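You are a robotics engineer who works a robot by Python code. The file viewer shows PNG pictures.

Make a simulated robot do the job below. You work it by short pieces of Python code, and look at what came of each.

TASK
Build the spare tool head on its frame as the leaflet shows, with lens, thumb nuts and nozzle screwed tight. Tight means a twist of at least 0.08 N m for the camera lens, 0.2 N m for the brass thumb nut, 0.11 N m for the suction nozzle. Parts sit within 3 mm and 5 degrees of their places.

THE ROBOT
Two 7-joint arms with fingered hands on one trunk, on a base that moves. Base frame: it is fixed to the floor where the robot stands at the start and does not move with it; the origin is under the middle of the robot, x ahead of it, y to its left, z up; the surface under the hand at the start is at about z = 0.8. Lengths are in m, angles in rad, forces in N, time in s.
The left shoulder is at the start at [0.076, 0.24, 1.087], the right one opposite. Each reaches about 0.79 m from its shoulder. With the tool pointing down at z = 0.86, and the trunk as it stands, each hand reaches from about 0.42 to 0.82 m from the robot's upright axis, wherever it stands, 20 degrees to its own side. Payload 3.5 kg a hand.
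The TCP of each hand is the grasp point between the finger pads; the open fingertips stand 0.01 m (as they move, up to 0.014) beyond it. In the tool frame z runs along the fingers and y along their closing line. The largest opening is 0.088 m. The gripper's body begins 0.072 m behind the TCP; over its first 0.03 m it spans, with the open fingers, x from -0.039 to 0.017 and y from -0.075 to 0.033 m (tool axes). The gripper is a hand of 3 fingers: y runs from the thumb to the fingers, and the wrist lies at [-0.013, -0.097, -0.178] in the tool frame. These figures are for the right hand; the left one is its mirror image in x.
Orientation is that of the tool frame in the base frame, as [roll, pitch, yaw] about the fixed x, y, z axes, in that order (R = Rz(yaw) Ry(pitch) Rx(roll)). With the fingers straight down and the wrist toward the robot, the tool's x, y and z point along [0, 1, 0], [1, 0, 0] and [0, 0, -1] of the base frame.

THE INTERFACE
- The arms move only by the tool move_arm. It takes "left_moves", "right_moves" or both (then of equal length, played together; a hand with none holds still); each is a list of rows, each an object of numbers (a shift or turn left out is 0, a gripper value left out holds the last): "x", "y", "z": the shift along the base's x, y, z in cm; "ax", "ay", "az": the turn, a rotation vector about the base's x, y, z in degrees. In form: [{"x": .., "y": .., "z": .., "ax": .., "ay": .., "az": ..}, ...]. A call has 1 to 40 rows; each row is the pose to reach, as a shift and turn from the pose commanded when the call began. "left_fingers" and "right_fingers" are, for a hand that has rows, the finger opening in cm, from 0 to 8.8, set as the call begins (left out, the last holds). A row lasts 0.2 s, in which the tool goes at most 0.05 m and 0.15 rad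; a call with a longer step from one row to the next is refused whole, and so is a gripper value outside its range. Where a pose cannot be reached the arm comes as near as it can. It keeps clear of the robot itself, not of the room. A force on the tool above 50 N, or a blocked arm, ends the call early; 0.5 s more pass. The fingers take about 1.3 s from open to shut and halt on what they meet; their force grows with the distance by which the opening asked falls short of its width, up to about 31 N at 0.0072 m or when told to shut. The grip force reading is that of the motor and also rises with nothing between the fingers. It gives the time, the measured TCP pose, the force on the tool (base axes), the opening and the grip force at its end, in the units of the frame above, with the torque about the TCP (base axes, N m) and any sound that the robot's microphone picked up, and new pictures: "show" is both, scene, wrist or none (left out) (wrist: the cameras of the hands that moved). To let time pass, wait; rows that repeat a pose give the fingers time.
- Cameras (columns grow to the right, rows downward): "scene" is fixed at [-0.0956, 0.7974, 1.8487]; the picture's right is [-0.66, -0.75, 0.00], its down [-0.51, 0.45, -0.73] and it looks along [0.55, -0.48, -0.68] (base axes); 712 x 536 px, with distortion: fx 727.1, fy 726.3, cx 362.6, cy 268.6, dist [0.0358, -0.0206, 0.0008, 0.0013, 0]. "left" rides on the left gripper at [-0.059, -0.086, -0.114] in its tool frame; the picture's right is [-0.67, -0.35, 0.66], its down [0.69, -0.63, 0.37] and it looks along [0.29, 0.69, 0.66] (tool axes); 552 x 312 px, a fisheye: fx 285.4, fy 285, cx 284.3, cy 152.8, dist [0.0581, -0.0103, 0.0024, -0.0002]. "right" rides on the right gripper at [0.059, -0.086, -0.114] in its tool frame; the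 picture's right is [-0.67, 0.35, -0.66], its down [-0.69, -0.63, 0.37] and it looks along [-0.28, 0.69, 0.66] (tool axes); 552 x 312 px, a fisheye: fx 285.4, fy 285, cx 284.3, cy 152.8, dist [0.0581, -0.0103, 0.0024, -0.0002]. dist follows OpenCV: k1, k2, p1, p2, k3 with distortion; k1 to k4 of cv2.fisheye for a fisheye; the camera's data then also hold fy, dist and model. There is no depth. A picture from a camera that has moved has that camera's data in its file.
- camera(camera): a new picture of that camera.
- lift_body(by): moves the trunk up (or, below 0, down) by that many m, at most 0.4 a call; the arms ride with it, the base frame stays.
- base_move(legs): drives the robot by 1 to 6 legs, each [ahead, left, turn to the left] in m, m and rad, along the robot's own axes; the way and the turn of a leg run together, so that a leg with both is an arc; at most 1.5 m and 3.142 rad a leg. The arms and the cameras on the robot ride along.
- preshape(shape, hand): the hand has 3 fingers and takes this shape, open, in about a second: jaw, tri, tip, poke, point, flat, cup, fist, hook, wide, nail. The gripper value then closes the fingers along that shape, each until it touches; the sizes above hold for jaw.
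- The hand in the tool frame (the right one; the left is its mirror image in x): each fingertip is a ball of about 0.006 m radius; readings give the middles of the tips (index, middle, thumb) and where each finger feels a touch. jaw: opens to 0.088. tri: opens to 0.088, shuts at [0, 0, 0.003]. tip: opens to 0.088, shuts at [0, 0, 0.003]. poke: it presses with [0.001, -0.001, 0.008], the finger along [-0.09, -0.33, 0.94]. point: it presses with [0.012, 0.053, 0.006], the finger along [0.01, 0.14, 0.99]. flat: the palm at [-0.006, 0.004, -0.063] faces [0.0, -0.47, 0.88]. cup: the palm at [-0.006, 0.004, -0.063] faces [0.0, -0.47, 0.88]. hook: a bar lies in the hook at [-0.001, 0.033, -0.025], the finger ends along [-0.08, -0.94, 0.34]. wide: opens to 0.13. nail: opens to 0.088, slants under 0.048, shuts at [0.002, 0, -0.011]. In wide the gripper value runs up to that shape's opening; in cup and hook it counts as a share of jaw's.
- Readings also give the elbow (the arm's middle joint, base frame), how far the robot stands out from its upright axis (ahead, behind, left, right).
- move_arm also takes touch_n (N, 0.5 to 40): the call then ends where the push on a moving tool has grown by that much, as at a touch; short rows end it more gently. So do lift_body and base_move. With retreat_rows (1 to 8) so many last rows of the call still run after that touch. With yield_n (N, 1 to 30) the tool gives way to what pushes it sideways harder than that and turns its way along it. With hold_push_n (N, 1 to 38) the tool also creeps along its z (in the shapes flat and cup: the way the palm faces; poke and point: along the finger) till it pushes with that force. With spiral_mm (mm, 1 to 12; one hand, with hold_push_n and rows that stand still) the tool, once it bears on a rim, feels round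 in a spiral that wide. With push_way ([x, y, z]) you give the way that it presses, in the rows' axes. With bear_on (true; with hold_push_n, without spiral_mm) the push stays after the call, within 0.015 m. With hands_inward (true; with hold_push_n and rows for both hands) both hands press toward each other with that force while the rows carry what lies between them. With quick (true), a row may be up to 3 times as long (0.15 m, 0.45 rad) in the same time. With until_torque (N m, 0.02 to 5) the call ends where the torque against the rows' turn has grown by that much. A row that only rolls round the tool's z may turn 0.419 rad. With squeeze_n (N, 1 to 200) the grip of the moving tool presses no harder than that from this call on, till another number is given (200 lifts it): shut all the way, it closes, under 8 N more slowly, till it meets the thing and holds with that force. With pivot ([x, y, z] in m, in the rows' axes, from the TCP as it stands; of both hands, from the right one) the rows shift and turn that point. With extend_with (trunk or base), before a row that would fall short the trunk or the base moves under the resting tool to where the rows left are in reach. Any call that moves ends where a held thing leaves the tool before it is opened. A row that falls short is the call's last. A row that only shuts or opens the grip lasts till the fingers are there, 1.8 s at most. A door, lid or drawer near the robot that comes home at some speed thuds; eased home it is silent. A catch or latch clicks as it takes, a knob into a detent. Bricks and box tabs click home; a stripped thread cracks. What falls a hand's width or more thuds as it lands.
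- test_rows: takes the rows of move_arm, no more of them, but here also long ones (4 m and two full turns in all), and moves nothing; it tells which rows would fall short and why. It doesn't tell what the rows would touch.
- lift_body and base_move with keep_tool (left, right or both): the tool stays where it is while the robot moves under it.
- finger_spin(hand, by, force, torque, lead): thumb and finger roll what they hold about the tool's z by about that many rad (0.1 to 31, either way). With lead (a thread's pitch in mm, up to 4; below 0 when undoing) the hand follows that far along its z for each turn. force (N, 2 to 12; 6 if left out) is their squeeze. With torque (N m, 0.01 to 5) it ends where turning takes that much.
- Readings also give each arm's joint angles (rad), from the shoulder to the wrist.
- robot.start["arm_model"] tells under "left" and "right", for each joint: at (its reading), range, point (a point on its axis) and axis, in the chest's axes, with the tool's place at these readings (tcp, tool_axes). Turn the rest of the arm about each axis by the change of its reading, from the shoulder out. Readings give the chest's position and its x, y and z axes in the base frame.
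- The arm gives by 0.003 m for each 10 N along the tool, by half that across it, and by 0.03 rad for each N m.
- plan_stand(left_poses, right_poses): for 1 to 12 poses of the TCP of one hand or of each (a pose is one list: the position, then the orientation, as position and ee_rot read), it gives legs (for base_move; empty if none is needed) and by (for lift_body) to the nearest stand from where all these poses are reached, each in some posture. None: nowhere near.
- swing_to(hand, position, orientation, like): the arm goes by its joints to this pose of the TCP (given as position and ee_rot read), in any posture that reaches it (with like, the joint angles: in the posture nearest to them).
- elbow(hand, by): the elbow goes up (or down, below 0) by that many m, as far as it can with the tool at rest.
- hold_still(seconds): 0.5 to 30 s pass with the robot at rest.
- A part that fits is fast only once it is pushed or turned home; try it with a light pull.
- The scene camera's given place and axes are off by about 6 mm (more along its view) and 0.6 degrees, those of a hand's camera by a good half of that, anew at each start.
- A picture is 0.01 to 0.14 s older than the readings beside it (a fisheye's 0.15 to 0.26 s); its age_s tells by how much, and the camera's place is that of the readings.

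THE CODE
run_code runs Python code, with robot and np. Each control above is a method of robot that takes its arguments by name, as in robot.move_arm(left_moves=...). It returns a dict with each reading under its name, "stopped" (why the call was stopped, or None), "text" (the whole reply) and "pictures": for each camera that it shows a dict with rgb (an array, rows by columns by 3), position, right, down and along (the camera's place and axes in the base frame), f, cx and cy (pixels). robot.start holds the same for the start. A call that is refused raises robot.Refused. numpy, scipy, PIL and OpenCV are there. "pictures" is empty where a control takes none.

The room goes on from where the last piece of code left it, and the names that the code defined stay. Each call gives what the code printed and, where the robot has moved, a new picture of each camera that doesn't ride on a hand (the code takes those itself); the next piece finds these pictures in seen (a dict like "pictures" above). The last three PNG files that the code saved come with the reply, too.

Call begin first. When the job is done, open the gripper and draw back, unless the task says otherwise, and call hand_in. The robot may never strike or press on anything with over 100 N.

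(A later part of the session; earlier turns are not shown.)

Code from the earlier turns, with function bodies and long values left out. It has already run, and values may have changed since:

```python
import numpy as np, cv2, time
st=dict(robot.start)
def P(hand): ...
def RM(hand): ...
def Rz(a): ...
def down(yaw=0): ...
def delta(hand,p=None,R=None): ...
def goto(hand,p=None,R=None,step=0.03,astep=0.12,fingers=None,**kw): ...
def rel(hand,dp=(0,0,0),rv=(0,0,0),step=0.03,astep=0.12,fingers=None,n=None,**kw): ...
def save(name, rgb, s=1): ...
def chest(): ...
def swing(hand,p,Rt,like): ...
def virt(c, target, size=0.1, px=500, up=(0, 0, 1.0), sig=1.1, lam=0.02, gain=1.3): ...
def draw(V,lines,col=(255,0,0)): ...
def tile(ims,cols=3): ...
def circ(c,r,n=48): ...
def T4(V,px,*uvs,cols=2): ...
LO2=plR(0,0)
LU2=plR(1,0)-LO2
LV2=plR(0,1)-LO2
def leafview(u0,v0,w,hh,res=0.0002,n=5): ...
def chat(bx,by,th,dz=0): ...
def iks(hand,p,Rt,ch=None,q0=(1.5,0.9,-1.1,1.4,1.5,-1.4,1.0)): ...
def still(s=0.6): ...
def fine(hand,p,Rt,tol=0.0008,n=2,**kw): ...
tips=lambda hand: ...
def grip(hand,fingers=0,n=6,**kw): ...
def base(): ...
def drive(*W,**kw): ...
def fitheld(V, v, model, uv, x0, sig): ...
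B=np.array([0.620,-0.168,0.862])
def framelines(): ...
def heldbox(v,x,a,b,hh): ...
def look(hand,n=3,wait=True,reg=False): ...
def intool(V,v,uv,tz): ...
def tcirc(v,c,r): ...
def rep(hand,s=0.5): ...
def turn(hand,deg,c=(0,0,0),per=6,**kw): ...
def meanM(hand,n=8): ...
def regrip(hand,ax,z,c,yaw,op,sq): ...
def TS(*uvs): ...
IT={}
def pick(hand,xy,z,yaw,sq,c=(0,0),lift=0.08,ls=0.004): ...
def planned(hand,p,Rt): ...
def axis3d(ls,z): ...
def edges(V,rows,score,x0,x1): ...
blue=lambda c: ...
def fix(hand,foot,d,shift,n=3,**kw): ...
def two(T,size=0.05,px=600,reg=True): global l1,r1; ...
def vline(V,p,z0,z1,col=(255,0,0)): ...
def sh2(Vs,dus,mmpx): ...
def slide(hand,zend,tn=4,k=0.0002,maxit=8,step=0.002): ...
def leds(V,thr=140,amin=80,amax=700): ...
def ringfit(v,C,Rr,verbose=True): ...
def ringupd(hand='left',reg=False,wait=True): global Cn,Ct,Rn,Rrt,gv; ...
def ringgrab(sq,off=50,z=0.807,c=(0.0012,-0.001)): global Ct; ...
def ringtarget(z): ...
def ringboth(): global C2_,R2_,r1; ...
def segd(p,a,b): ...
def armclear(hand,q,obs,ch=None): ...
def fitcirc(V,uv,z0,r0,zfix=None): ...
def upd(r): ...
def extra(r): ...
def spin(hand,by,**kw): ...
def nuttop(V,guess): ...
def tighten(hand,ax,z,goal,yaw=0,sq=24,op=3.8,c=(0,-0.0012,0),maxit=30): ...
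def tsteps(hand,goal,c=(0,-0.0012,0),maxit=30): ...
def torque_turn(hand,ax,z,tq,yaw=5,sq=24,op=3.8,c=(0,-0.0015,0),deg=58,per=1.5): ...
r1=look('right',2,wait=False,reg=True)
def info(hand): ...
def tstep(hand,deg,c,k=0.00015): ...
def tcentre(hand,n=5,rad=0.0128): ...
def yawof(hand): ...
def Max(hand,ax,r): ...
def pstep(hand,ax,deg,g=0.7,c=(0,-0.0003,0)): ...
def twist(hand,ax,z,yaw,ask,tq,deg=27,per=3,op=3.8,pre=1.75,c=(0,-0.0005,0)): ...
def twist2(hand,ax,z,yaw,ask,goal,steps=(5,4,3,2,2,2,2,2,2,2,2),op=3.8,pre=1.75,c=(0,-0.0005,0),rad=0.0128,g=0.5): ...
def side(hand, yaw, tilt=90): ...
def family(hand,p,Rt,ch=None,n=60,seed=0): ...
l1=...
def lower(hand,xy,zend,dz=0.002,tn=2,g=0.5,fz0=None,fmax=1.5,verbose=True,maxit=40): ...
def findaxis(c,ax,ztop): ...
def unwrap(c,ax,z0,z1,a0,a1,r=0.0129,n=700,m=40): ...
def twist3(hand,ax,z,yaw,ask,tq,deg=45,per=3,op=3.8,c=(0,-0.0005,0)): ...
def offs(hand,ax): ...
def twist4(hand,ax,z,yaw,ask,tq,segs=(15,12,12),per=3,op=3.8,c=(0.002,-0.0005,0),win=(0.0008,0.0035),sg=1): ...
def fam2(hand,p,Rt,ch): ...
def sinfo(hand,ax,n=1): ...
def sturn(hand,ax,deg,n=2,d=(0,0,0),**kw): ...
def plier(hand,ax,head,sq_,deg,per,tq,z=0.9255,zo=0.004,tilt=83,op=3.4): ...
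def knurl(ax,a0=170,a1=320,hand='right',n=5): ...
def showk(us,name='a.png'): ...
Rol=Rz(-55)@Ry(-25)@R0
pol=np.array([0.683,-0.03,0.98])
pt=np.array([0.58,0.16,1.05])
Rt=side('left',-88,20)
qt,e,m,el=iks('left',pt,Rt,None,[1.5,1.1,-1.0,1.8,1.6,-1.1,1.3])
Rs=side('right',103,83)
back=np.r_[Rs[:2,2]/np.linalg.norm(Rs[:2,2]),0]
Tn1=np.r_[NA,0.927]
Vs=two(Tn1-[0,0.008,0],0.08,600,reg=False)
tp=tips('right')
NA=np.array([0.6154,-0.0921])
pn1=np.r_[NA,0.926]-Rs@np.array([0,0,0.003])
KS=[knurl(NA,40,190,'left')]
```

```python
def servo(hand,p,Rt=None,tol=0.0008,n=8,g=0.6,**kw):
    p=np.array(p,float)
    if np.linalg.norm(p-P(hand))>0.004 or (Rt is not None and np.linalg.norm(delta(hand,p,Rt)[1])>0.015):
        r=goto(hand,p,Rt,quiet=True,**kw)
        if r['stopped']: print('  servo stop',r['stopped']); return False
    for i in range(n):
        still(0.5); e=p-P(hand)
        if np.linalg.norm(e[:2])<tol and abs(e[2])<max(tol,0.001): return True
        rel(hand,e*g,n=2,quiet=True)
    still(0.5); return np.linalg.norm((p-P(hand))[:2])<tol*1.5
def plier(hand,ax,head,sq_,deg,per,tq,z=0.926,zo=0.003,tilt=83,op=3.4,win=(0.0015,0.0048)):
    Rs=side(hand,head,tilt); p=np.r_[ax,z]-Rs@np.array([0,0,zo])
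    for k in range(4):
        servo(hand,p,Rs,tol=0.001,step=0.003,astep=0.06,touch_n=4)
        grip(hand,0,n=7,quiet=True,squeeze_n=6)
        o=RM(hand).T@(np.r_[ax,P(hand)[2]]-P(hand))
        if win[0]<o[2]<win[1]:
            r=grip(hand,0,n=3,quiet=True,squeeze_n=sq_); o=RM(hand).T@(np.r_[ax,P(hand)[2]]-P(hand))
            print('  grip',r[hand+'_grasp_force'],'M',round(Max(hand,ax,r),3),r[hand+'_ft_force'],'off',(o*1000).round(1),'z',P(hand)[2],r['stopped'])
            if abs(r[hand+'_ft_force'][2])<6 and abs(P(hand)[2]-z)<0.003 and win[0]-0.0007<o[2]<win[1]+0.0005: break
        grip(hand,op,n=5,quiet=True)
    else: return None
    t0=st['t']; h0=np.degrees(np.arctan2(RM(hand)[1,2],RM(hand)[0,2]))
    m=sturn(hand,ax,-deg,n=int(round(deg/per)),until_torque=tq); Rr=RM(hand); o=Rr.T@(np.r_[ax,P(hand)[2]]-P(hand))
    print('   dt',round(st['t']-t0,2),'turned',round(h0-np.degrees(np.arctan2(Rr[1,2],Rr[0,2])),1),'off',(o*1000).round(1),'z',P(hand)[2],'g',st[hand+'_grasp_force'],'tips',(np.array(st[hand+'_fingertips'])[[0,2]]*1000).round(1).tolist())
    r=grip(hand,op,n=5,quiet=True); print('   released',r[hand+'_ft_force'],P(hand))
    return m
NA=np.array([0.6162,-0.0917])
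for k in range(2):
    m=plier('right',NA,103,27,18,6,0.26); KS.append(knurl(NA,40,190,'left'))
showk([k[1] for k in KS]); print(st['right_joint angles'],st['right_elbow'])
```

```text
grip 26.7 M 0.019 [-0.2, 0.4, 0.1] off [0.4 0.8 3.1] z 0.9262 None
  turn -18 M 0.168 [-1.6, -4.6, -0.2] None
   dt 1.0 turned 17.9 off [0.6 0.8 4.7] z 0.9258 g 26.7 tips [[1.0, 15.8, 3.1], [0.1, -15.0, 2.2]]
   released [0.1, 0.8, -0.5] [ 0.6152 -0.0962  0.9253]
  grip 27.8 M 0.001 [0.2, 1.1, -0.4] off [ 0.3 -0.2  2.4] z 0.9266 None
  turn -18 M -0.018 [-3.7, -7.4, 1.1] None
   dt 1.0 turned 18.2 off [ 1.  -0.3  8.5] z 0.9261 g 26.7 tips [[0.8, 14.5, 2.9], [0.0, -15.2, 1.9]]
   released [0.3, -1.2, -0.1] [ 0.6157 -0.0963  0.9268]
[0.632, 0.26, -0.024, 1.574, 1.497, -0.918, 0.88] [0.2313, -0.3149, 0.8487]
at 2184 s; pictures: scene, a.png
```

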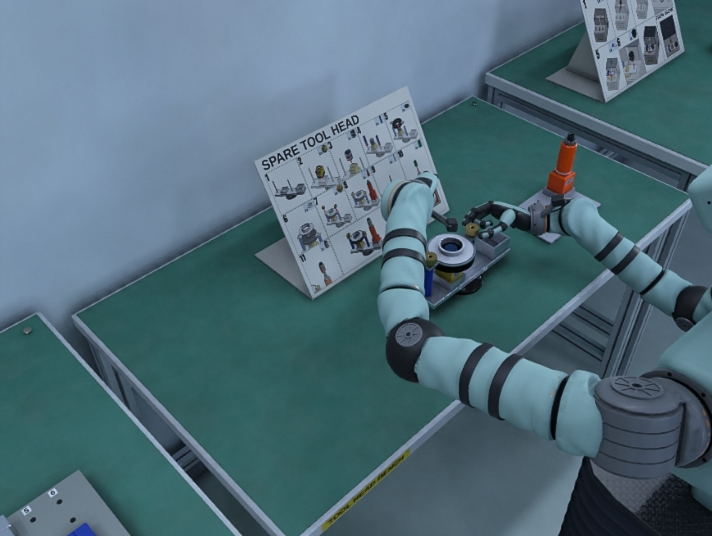

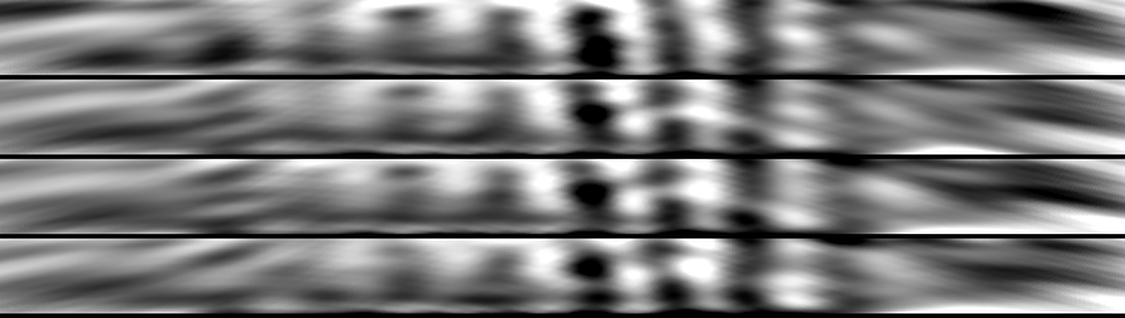

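```python
for k in range(3):
    m=plier('right',NA,102,30,18,6,0.25,zo=0.001,win=(-0.0003,0.0025)); KS.append(knurl(NA,40,190,'left'))
showk([k[1] for k in KS]); print(st['right_joint angles'],st['right_elbow'])
```

```text
grip 29.7 M 0.07 [-0.6, 0.7, 0.8] off [ 0.2 -0.4  1.6] z 0.9254 None
  turn -18 M 0.002 [1.1, 9.3, 0.4] None
   dt 1.1 turned 17.7 off [-0.6  0.8 -4.6] z 0.9239 g 30.4 tips [[0.0, 14.8, 2.7], [0.8, -14.2, 0.9]]
   released [0.2, 0.4, -0.2] [ 0.6148 -0.0884  0.9243]
  grip 29.9 M 0.07 [-0.9, 0.1, -0.5] off [ 0.1 -0.2  0.5] z 0.926 None
  turn -18 M -0.001 [-2.6, 9.4, 0.2] None
   dt 1.1 turned 17.8 off [-0.5 -1.6 -3.9] z 0.9255 g 29.4 tips [[0.0, 13.1, 3.3], [-0.1, -16.1, 1.8]]
   released [0.2, 0.7, 0.3] [ 0.617  -0.0899  0.9266]
  grip 29.9 M 0.03 [-0.2, 0.3, 0.0] off [ 0.1 -0.3  1. ] z 0.9262 None
  turn -18 M 0.219 [-1.2, 5.6, 0.7] None
   dt 0.9 turned 17.9 off [-0.3  0.8 -2.1] z 0.9264 g 30.2 tips [[0.4, 15.9, 2.6], [0.2, -15.2, 1.6]]
   released [-0.1, -0.6, 0.1] [ 0.6157 -0.0911  0.9266]
[0.634, 0.332, -0.12, 1.593, 1.464, -0.806, 0.93] [0.232, -0.3321, 0.8539]
at 2232 s; pictures: scene, a.png
```

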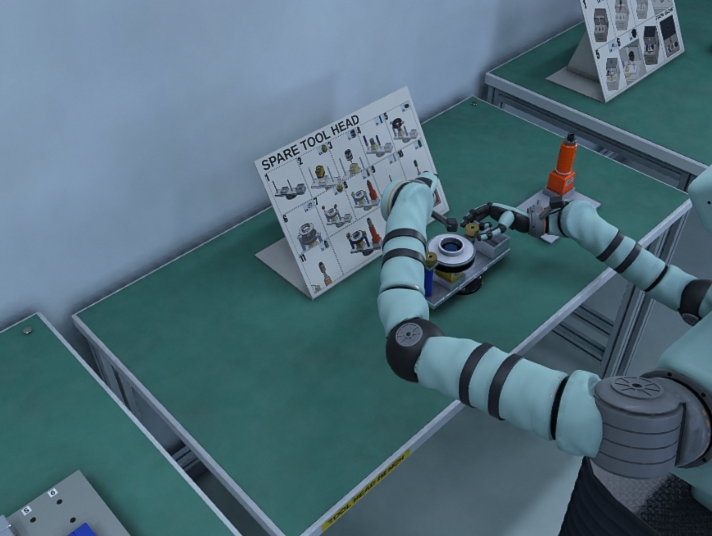

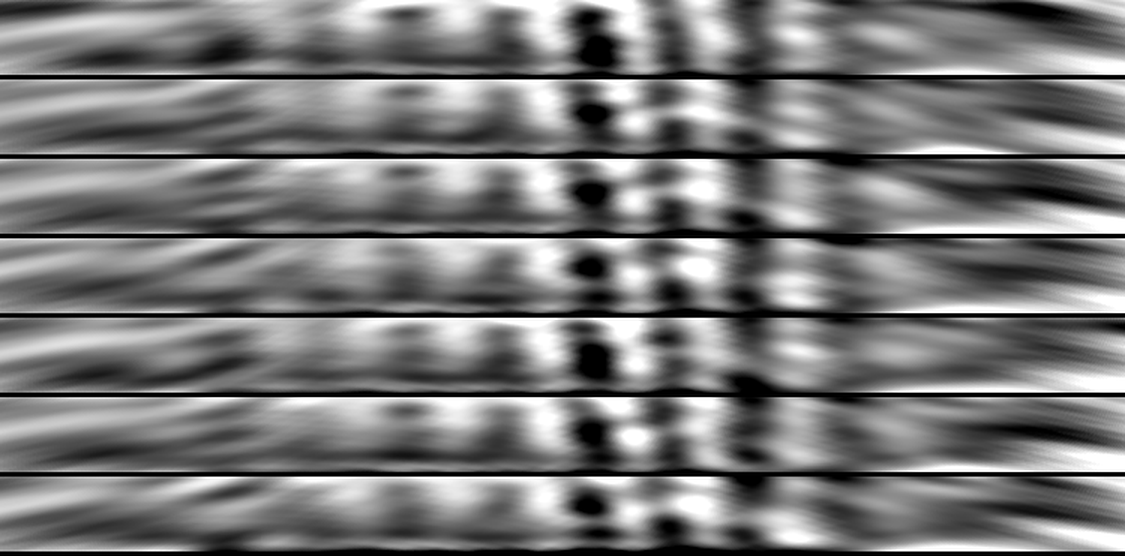

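```python
for k in range(4):
    m=plier('right',NA,101,30,12,3,0.25,zo=0.0022,win=(0.0012,0.0032)); KS.append(knurl(NA,40,190,'left'))
    if m is not None and m>0.245: break
showk([k[1] for k in KS[:1]+KS[6:]]); print(st['right_joint angles'],st['right_elbow'])
```

```text
grip 29.9 M 0.072 [1.1, -0.1, 1.2] off [ 0.2 -0.   1.9] z 0.9265 None
  turn -12 M 0.114 [-0.2, 4.8, 0.1] None
   dt 1.1 turned 11.4 off [-0.1  1.2 -0.9] z 0.9267 g 29.7 tips [[1.1, 14.6, 4.2], [-1.6, -14.9, 1.8]]
   released [-0.2, -0.7, -0.9] [ 0.6152 -0.0908  0.9261]
  grip 30.1 M 0.05 [-0.2, 0.2, 0.9] off [ 0.3 -0.7  2.1] z 0.926 None
  turn -12 M 0.137 [-1.7, -3.4, 0.4] None
   dt 1.6 turned 11.8 off [0.5 1.  4.1] z 0.9271 g 30.1 tips [[0.0, 15.0, 3.0], [-0.8, -15.6, 1.7]]
   released [0.7, -0.7, 0.1] [ 0.6166 -0.0944  0.9258]
  grip 29.9 M 0.012 [0.6, -0.1, -0.3] off [ 0.3 -0.2  2.8] z 0.9254 None
  turn -12 M 0.116 [-0.5, -5.2, 0.6] None
   dt 1.5 turned 12.1 off [ 0.5 -0.4  4.5] z 0.9263 g 29.4 tips [[0.7, 14.7, 3.0], [0.5, -16.2, 2.0]]
   released [-0.1, -0.8, 0.2] [ 0.6162 -0.0976  0.9269]
  grip 30.6 M 0.059 [-0.5, 0.1, 0.2] off [0.2 0.1 2. ] z 0.9257 None
  turn -12 M 0.11 [0.6, 3.0, 0.3] None
   dt 1.5 turned 11.2 off [0.1 0.3 1.1] z 0.9257 g 30.4 tips [[0.2, 16.0, 2.6], [-0.9, -14.5, 2.0]]
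   released [0.6, -0.1, 0.0] [ 0.6156 -0.0933  0.9262]
[0.679, 0.408, -0.169, 1.522, 1.674, -0.822, 0.817] [0.2435, -0.3517, 0.8696]
at 2281 s; pictures: scene, a.png
```

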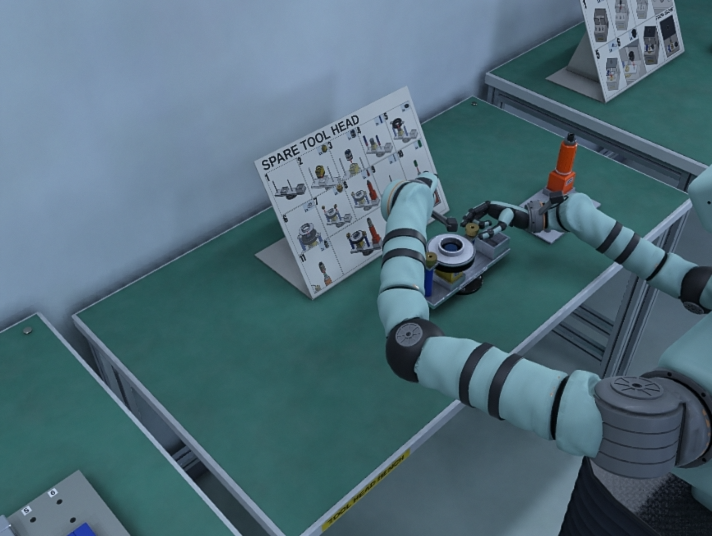

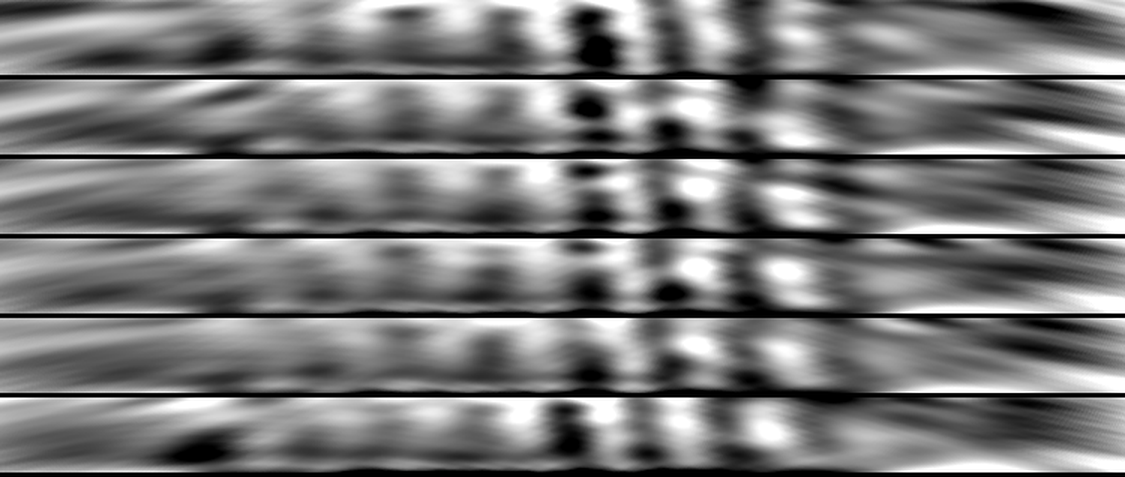

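```python
def plier2(hand,ax,head,sq_,deg,per,total,z=0.926,zo=0.0022,tilt=83,op=3.4,win=(0.0012,0.0032)):
    Rs=side(hand,head,tilt); p=np.r_[ax,z]-Rs@np.array([0,0,zo])
    for k in range(5):
        servo(hand,p,Rs,tol=0.0009,step=0.003,astep=0.06,touch_n=4)
        grip(hand,0,n=7,quiet=True,squeeze_n=6)
        o=RM(hand).T@(np.r_[ax,P(hand)[2]]-P(hand))
        if win[0]<o[2]<win[1]:
            r=grip(hand,0,n=3,quiet=True,squeeze_n=sq_); m0=np.mean([Max(hand,ax,still(0.5)) for i in range(3)]); o=RM(hand).T@(np.r_[ax,P(hand)[2]]-P(hand))
            print('  grip',r[hand+'_grasp_force'],'m0',round(m0,3),st[hand+'_mean force'],'off',(o*1000).round(1),'z',P(hand)[2])
            if abs(P(hand)[2]-z)<0.003 and win[0]-0.0007<o[2]<win[1]+0.0005: break
        grip(hand,op,n=5,quiet=True)
    else: return None
    t0=st['t']; h0=np.degrees(np.arctan2(RM(hand)[1,2],RM(hand)[0,2]))
    m=sturn(hand,ax,-deg,n=int(round(deg/per)),until_torque=float(total-m0)); fired=bool(st['stopped']); Rr=RM(hand); o=Rr.T@(np.r_[ax,P(hand)[2]]-P(hand))
    print('   fired',fired,'dt',round(st['t']-t0,2),'turned',round(h0-np.degrees(np.arctan2(Rr[1,2],Rr[0,2])),1),'off',(o*1000).round(1))
    r=grip(hand,op,n=5,quiet=True)
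    return fired
K0=len(KS)-1
for tot in (0.2,0.22,0.24):
    f=plier2('right',NA,102,30,18,3,tot); KS.append(knurl(NA,40,190,'left'))
showk([k[1] for k in KS[K0-1:]])
```

```text
grip 29.8 m0 -0.041 [0.56, 0.51, 0.41] off [0.2 0.6 2. ] z 0.9267
  turn -18 M 0.25 [1.2, 1.1, 0.8] stopped in row 4 (right hand): the torque grew by the amount asked; the commanded pose is now the measured one
   fired True dt 1.3 turned 8.6 off [0.1 0.8 0.5]
  grip 29.9 m0 0.024 [0.67, 1.2, 2.09] off [ 0.2 -0.7  1.7] z 0.9256
  turn -18 M 0.19 [0.1, 0.6, 0.8] stopped in row 4 (right hand): the torque grew by the amount asked; the commanded pose is now the measured one
   fired True dt 1.4 turned 8.3 off [0.3 0.9 2.4]
  grip 29.9 m0 -0.033 [-0.49, 0.57, 0.1] off [ 0.3 -0.3  2.5] z 0.9263
  turn -18 M 0.188 [0.0, 0.9, 0.7] stopped in row 5 (right hand): the torque grew by the amount asked; the commanded pose is now the measured one
   fired True dt 1.6 turned 12.3 off [0.3 1.7 2.7]
at 2319 s; pictures: scene, a.png
```

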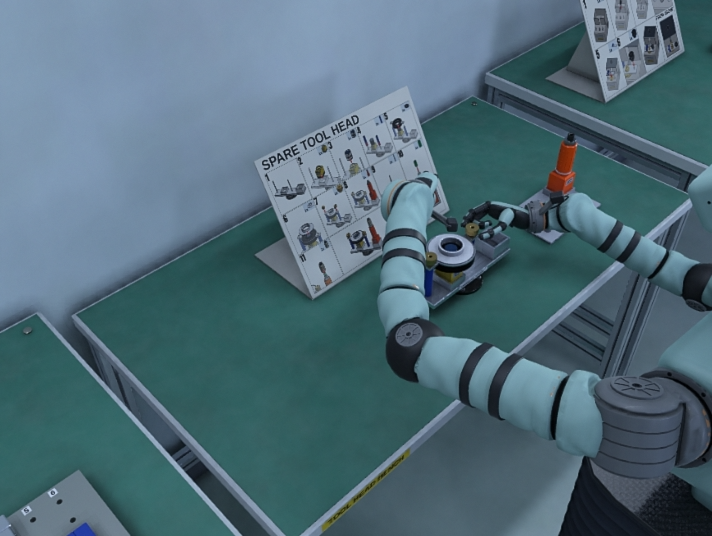

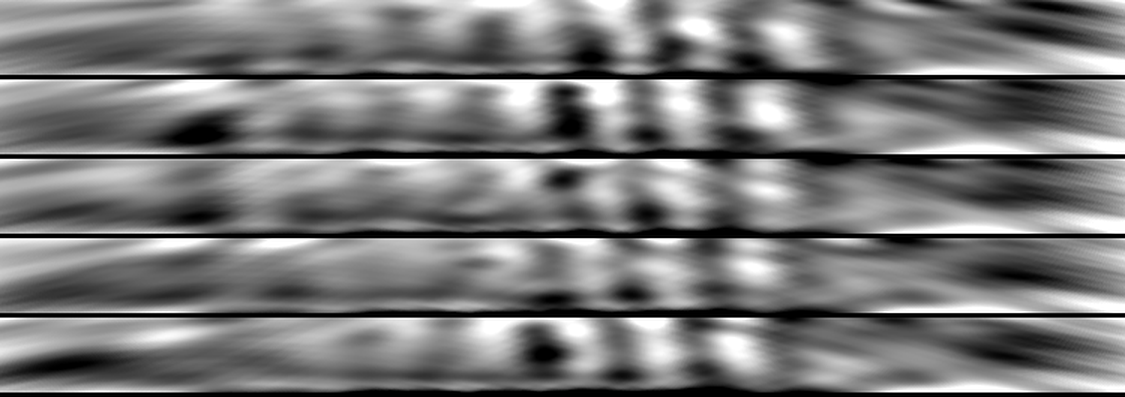

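```python
for k in range(3):
    f=plier2('right',NA,102,30,18,3,0.26); KS.append(knurl(NA,40,190,'left'))
    if f: break
showk([k[1] for k in KS[K0-1:]])
```

```text
grip 30.1 m0 -0.036 [-0.28, 0.39, -0.02] off [ 0.3 -0.5  2.1] z 0.9244
  turn -18 M 0.296 [-2.1, -0.9, 0.7] None
   fired False dt 2.3 turned 17.7 off [0.3 1.3 2.7]
  grip 30.1 m0 0.041 [0.94, -1.87, 0.33] off [ 0.4 -0.3  3.3] z 0.9273
  turn -18 M 0.237 [2.6, -0.5, 0.1] stopped in row 6 (right hand): the torque grew by the amount asked; the commanded pose is now the measured one
   fired True dt 2.0 turned 15.6 off [0.3 0.8 2.5]
at 2348 s; pictures: scene, a.png
```

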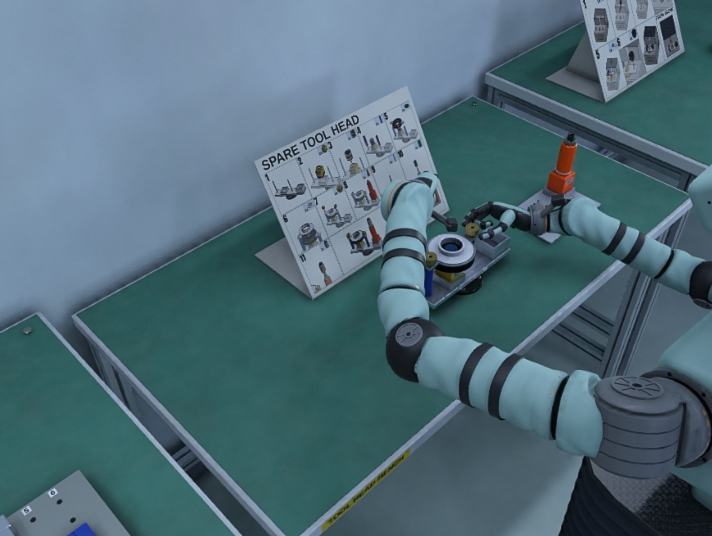

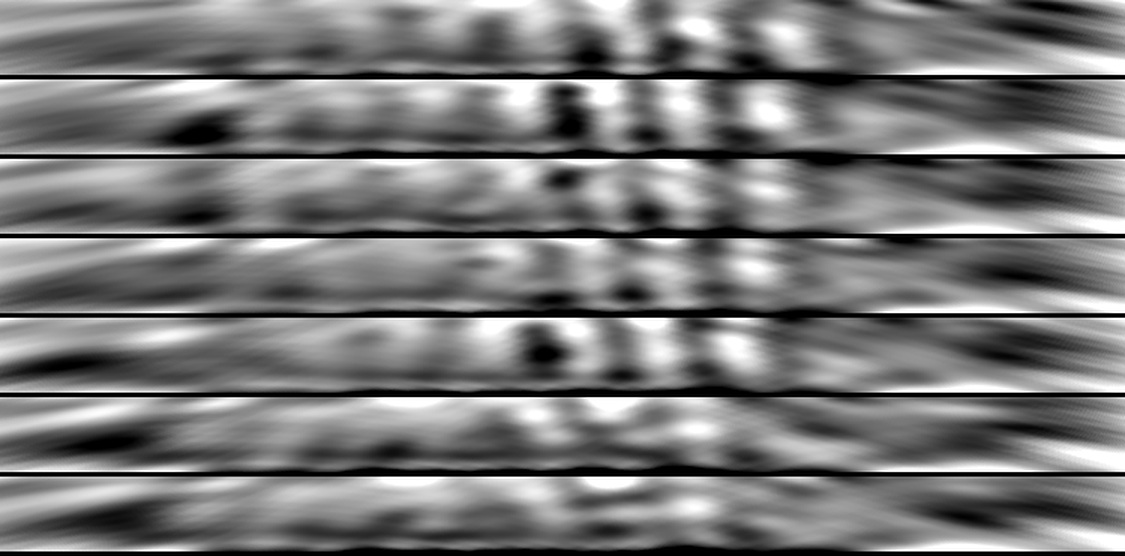

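```python
Rr=RM('right'); rel('right',-0.035*Rr[:,2]+[0,0,0.006],step=0.008,touch_n=5,quiet=True)
rel('right',(0,0,0.05),step=0.012,touch_n=8,quiet=True); print(st['right_joint angles'],st['right_elbow'])
goto('right',(0.60,-0.17,1.02),side('right',97,45),astep=0.07,quiet=True); print(st['right_joint angles'],st['right_elbow'])
if st['right_joint angles'][5]<-0.4:
    goto('right',(0.58,-0.22,1.04),down(10),astep=0.08,quiet=True); print(st['right_joint angles'],st['right_elbow'])
goto('left',(0.62,0.08,1.02),Rol,step=0.02,quiet=True)
print(IT)
for b in ((0,-0.02,0),(0.03,-0.08,0),(0.05,-0.1,0),(0.03,-0.06,-10)):
    cp,cR=chest(); cp=cp-np.r_[base()[:2],0]
    print(b)
    for yaw in (-15,4,20):
        print('  ',yaw,iks('right',(0.6711,-0.4593,0.945),down(yaw),chat(*b),st['right_joint angles'])[:3],iks('right',(0.62,-0.168,0.99),down(yaw),chat(*b),st['right_joint angles'])[:3])
```

```text
[0.709, 0.634, -0.232, 1.684, 1.611, -0.721, 1.096] [0.2508, -0.4084, 0.9024]
[1.042, 0.962, -0.414, 1.665, 1.791, -1.248, 1.155] [0.2926, -0.4593, 1.0213]
[1.393, 1.089, -0.71, 1.801, 1.721, -1.805, 1.314] [0.3157, -0.4559, 1.1111]
{'sp1': array([ 0.6677, -0.3264,  0.8823]), 'sp2': array([ 0.6716, -0.3855,  0.8825]), 'otop': array([ 0.6711, -0.4593,  0.9681]), 'pin': array([ 0.5977, -0.3307,  0.8566]), 'noz': array([ 0.6144, -0.3764,  0.8514]), 'green': array([ 0.6067, -0.4297,  0.8288]), 'knob': array([ 0.6014, -0.3908,  0.8135]), 'trFL': array([ 0.5662, -0.3036,  0.8033]), 'trBL': array([ 0.694 , -0.2943,  0.8061]), 'trFR': array([ 0.5787, -0.5027,  0.8063])}
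(0, -0.02, 0)
   -15 (array([ 1.18,  1.11, -0.63,  1.16,  1.41, -1.42,  0.9 ]), np.float64(0.0), np.float64(1.12)) (array([ 1.72,  0.92, -1.28,  1.61,  1.6 , -1.72,  1.88]), np.float64(0.0), np.float64(0.9))
   4 (array([ 1.13,  1.05, -0.44,  1.05,  1.54, -1.42,  0.4 ]), np.float64(0.0), np.float64(1.01)) (array([ 1.56,  0.95, -1.06,  1.63,  1.54, -1.59,  1.43]), np.float64(0.0), np.float64(0.88))
   20 (array([ 1.16,  0.96, -0.26,  0.88,  1.64, -1.55,  0.01]), np.float64(0.0), np.float64(0.84)) (array([ 1.45,  0.94, -0.9 ,  1.6 ,  1.59, -1.51,  1.03]), np.float64(0.0), np.float64(0.91))
(0.03, -0.08, 0)
   -15 (array([ 1.18,  1.2 , -0.77,  1.46,  1.43, -1.48,  1.2 ]), np.float64(0.0), np.float64(1.05)) (array([ 1.85,  0.82, -1.41,  1.67,  1.67, -1.75,  2.09]), np.float64(0.0), np.float64(0.85))
   4 (array([ 1.09,  1.16, -0.58,  1.39,  1.55, -1.4 ,  0.71]), np.float64(0.0), np.float64(1.12)) (array([ 1.67,  0.88, -1.19,  1.71,  1.56, -1.64,  1.66]), np.float64(0.0), np.float64(0.8))
   20 (array([ 1.05,  1.08, -0.42,  1.28,  1.7 , -1.47,  0.31]), np.float64(0.0), np.float64(1.16)) (array([ 1.55,  0.88, -1.02,  1.7 ,  1.57, -1.54,  1.26]), np.float64(0.0), np.float64(0.81))
(0.05, -0.1, 0)
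   -15 (array([ 1.19,  1.25, -0.82,  1.59,  1.45, -1.5 ,  1.33]), np.float64(0.0), np.float64(0.92)) (array([ 1.92,  0.8 , -1.47,  1.72,  1.71, -1.75,  2.18]), np.float64(0.0), np.float64(0.79))
   4 (array([ 1.07,  1.22, -0.63,  1.54,  1.55, -1.39,  0.83]), np.float64(0.0), np.float64(0.98)) (array([ 1.73,  0.86, -1.25,  1.77,  1.58, -1.65,  1.76]), np.float64(0.0), np.float64(0.74))
   20 (array([ 1.01,  1.15, -0.47,  1.44,  1.71, -1.43,  0.42]), np.float64(0.0), np.float64(1.08)) (array([ 1.59,  0.88, -1.08,  1.77,  1.57, -1.55,  1.36]), np.float64(0.0), np.float64(0.74))
(0.03, -0.06, -10)
   -15 (array([ 1.34,  0.89, -0.78,  1.19,  1.36, -1.48,  1.03]), np.float64(0.0), np.float64(1.16)) (array([ 1.82,  0.59, -1.31,  1.47,  1.6 , -1.74,  1.92]), np.float64(0.0), np.float64(0.99))
   4 (array([ 1.29,  0.85, -0.61,  1.11,  1.49, -1.43,  0.54]), np.float64(0.0), np.float64(1.08)) (array([ 1.68,  0.64, -1.13,  1.51,  1.52, -1.61,  1.48]), np.float64(0.0), np.float64(1.0))
   20 (array([ 1.28,  0.78, -0.45,  0.97,  1.6 , -1.51,  0.14]), np.float64(0.0), np.float64(0.93)) (array([ 1.58,  0.64, -0.99,  1.49,  1.55, -1.53,  1.08]), np.float64(0.0), np.float64(1.02))
at 2359 s; pictures: scene
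```

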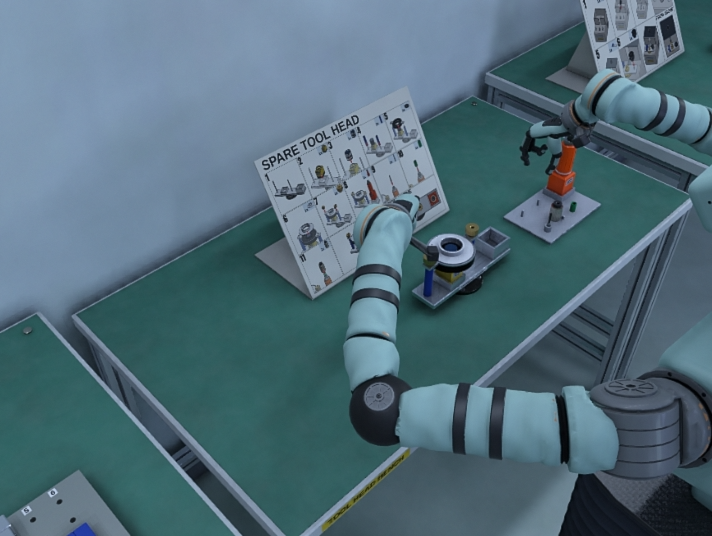

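```python
drive((0.03,-0.09,0))
upd(robot.preshape(shape='tri',hand='right')); grip('right',5.0,n=4,squeeze_n=200,quiet=True)
OT=IT['otop']
goto('right',(0.62,-0.40,1.03),down(-15),quiet=True); v1=look('right')
goto('right',(OT[0]-0.01,OT[1]-0.03,1.02),down(25),quiet=True); v2=look('right')
Vo=[virt(v,OT-[0,0,0.08],0.22,700) for v in (v1,v2)]
save('a.png',tile([vline(V,OT,0.8,0.99) for V in Vo],2))
```

```text
base [ 0.0294 -0.0873 -0.004 ] stop None L [0.6501 0.0108 1.0211] R [ 0.6096 -0.2891  1.0401] out [0.649, 0.256, 0.5, 0.507]
at 2368 s; pictures: scene, a.png
```

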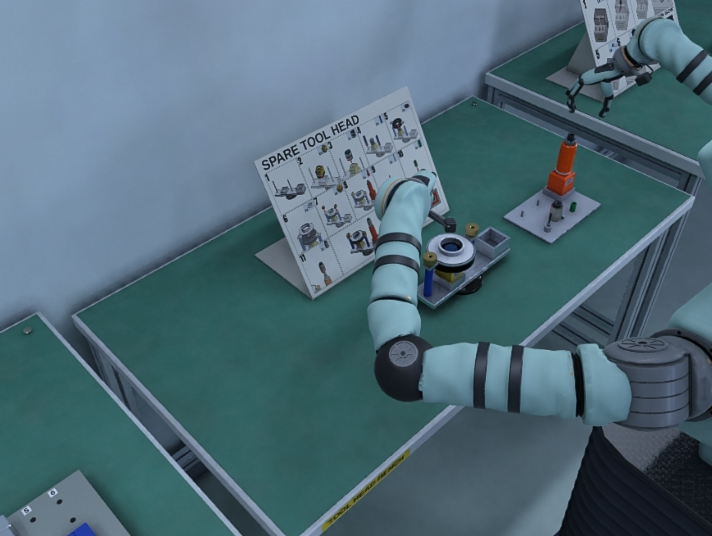

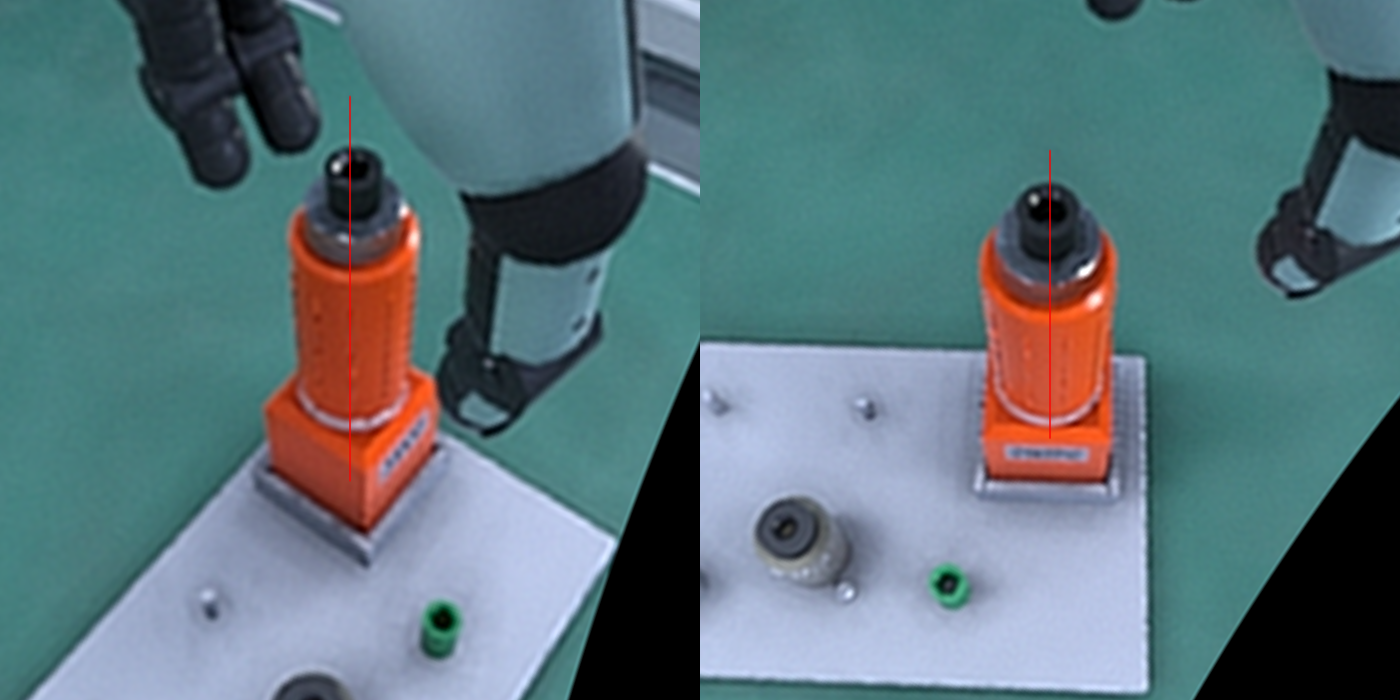

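```python
print(T4(Vo,700,(353,168),(1047,208)))
print('base corner near top',T4(Vo,700,(365,458),(981,437)),'right',T4(Vo,700,(437,400),(1112,437)))
print('base corner at rim',T4(Vo,700,(366,535),(988,478)))
def omodel(c,yaw,z0):
    c=np.array(c[:2]); L=[circ(np.r_[c,z0+0.162],0.007),circ(np.r_[c,z0+0.146],0.013),circ(np.r_[c,z0+0.137],0.017),circ(np.r_[c,z0+0.052],0.017)]
    Q=Rz(yaw)[:2,:2]; cs=np.array([[-1,-1],[1,-1],[1,1],[-1,1],[-1,-1]])*0.021@Q.T+c
    L+=[np.c_[cs,np.full(5,z0+0.05)],np.c_[cs,np.full(5,z0)]]+[[np.r_[k,z0],np.r_[k,z0+0.05]] for k in cs[:4]]
    return L
save('a.png',tile([draw(V,omodel(OT,3.6,0.806),(0,0,255)) for V in Vo],2))
print(LO2,LU2,LV2)
im=leafview(0,0,0.36,0.26,res=0.0003,n=6); save('b.png',im)
```

```text
(array([ 0.67  , -0.4588,  0.9686]), array([0.6, 0.6]))
base corner near top (array([ 0.6467, -0.4398,  0.8721]), array([1.2, 1.2])) right (array([ 0.6534, -0.4823,  0.8526]), array([2.7, 2.7]))
base corner at rim (array([ 0.646 , -0.4387,  0.8208]), array([0.3, 0.3]))
[0.9194 0.2056 1.0689] [ 0.0491 -0.9994 -0.0216] [-0.5009 -0.007  -0.8659]
at 2368 s; pictures: a.png, b.png
```

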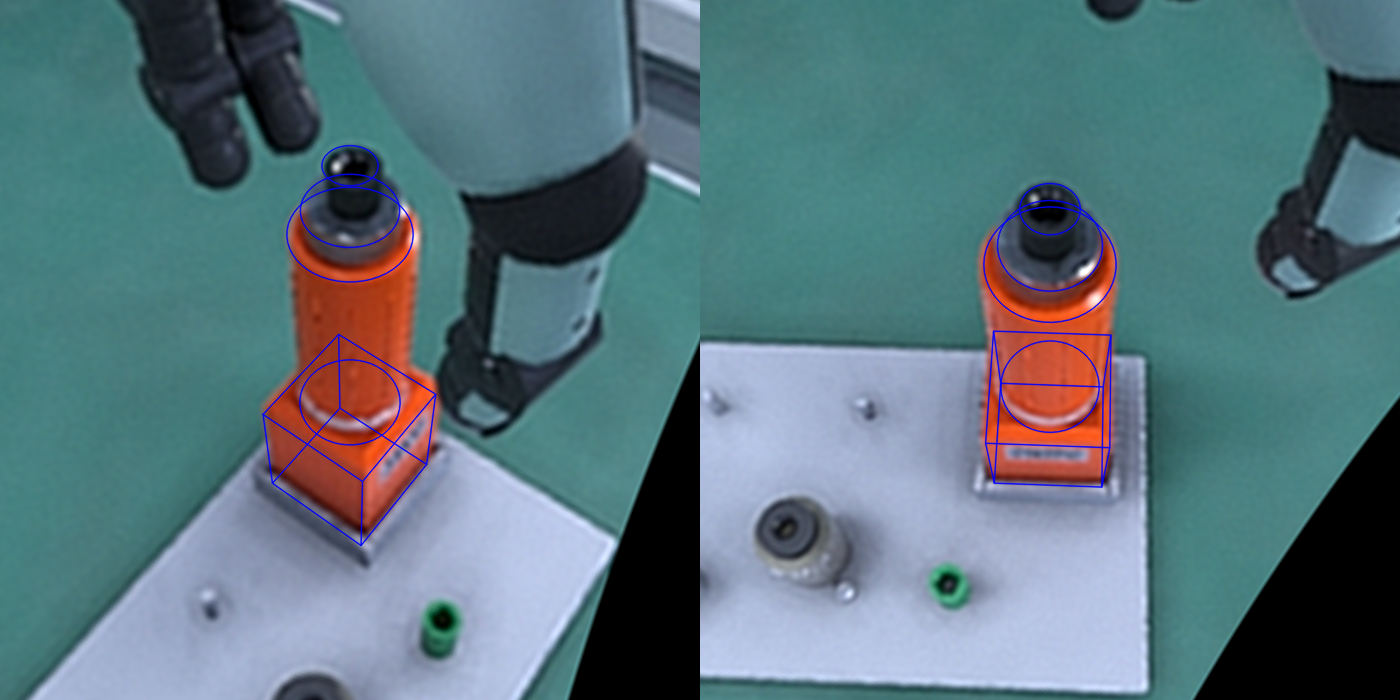

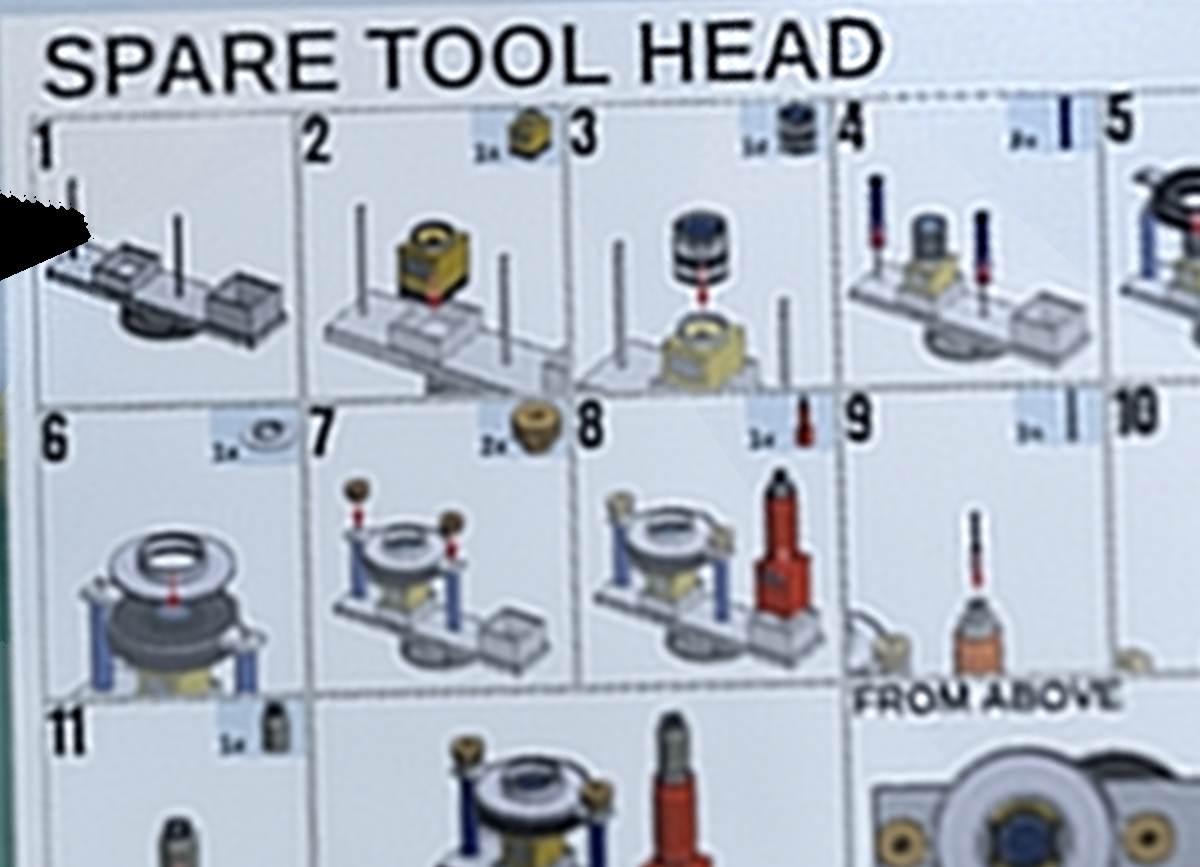

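```python
OC=np.array([0.6702,-0.4592]); Ry_=down(28); co=np.array([0,-0.001,0])
p=np.r_[OC,0.934]-Ry_@co
goto('right',p+[0,0,0.06],Ry_,step=0.015,quiet=True); servo('right',p+[0,0,0.05],Ry_)
r=goto('right',p,Ry_,step=0.005,touch_n=3,quiet=True); print(r['stopped'])
print(servo('right',p,Ry_),P('right'))
grip('right',0,n=8,quiet=True,squeeze_n=6); tcentre('right',3,rad=0.0168)
v=look('right'); save('a.png',virt(v,np.r_[OC,0.90],0.16,700)['rgb'])
```

```text
None
True [ 0.6713 -0.4581  0.9347]
  touch [[5.9, 15.3, 3.9], [-5.9, 14.0, 3.0], [1.0, -18.0, 1.8]] c [ 1.7 -1.1] world [ 0.6695 -0.4571] | tips c [ 0.  -1.3 21.9] [ 0.67   -0.4587] F [-0.08, -0.44, 0.13] g 3.8
at 2384 s; pictures: scene, a.png
```

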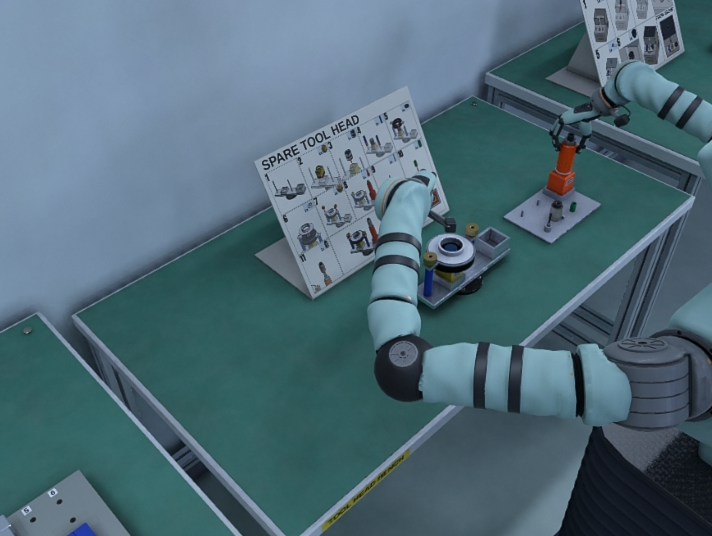

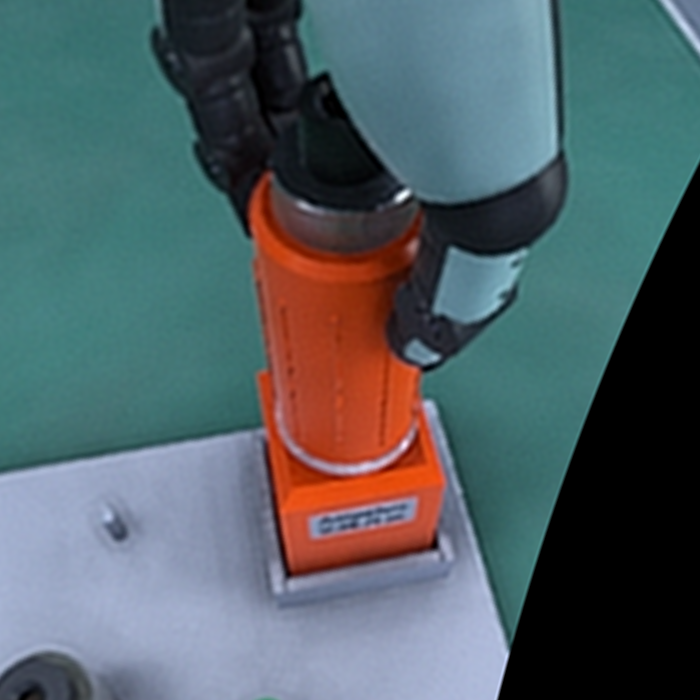

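```python
goto('left',pol,Rol,step=0.015,quiet=True,touch_n=5); print(st['left_joint angles'])
l1=look('left'); Vb=virt(l1,np.array(B),0.12,600)
grip('right',0,n=3,quiet=True,squeeze_n=14); rep('right'); pgr=P('right').copy(); Rgr=RM('right').copy()
v0=look('right'); V0=virt(v0,pgr+[0,0,-0.05],0.16,600)
r=rel('right',(0,0,0.008),step=0.002,touch_n=12,quiet=True); print(r['stopped']); rep('right',1.0)
v1=look('right'); V1=virt(v1,P('right')+[0,0,-0.05],0.16,600)
save('a.png',tile([draw(Vb,framelines()),V0,V1],3)); print(B)
```

```text
[1.293, 0.836, -0.812, 1.445, 1.761, -0.836, -0.047]
  right p=[ 0.6713 -0.4586  0.9347] yaw=28.0 tilt=[0.0028 0.0003] F=[0.5, -0.5, 0.9] Fm=[0.26, -0.29, 0.39] M=[0.01, 0.02, -0.03] w=0.0273 g=9.9
None
  right p=[ 0.6717 -0.4583  0.9417] yaw=28.0 tilt=[0.0028 0.0003] F=[-0.1, 0.3, -5.2] Fm=[-0.22, 0.0, -4.1] M=[-0.02, -0.01, 0.03] w=0.0255 g=14.4
[ 0.62  -0.168  0.862]
at 2392 s; pictures: scene, a.png
```

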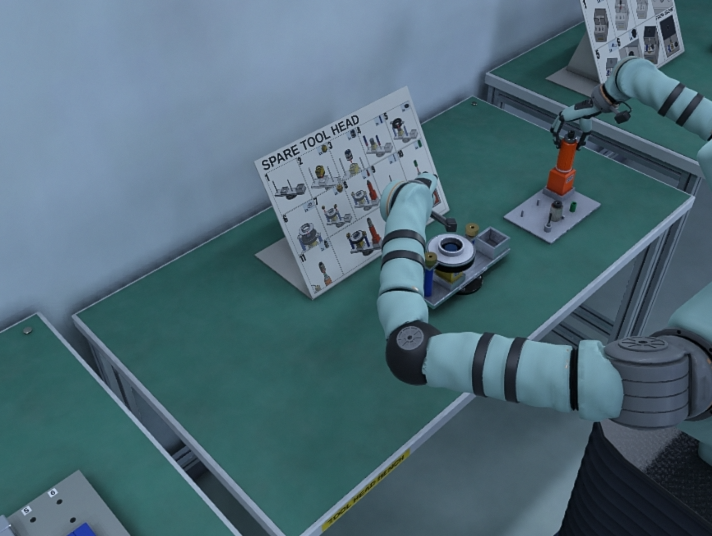

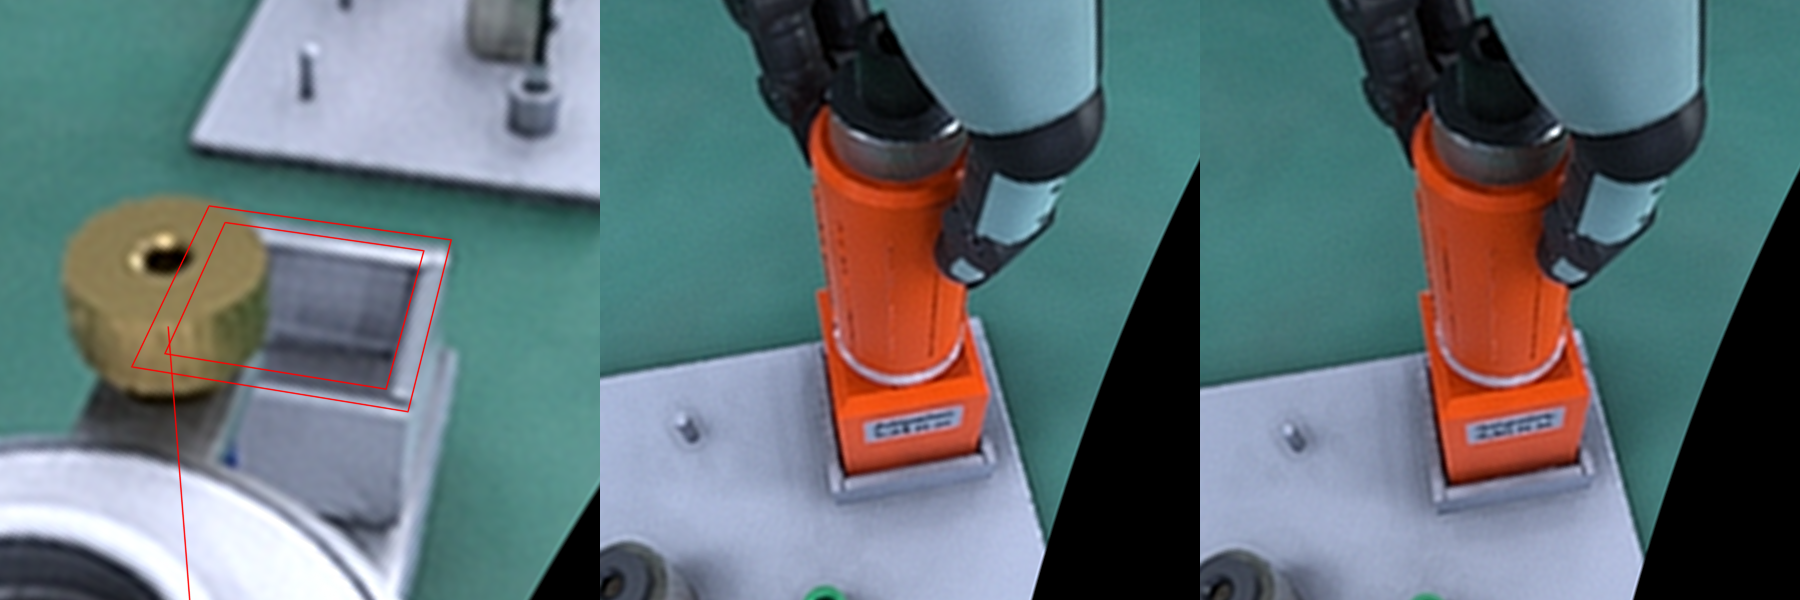

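```python
grip('right',0,n=3,quiet=True,squeeze_n=18)
va=look('right'); ta=st['t']
pol2=pol+[-0.035,-0.015,0]
goto('left',pol2,Rol,step=0.012,quiet=True,touch_n=5); still(4)
vb=look('right'); print(st['t']-ta); rep('right'); print(st['right_fingertips'])
Va,Vb_=[virt(v,v['tcp']+[0,0,-0.02],0.12,600) for v in (va,vb)]
l1=look('left'); Vb=virt(l1,np.array(B),0.12,600)
save('a.png',tile([Va['rgb'],np.clip(128+2*(Vb_['rgb']-Va['rgb']),0,255),draw(Vb,framelines())],3))
```

```text
6.599999999999909
  right p=[ 0.6717 -0.4583  0.9417] yaw=28.0 tilt=[0.0028 0.0003] F=[-0.1, 0.1, -4.2] Fm=[0.14, -0.07, -4.37] M=[0.01, -0.02, 0.0] w=0.0227 g=18.3
[[0.0076, 0.0178, 0.0032], [-0.0073, 0.0171, 0.0032], [0.0005, -0.0209, 0.0027]]
at 2401 s; pictures: scene, a.png
```

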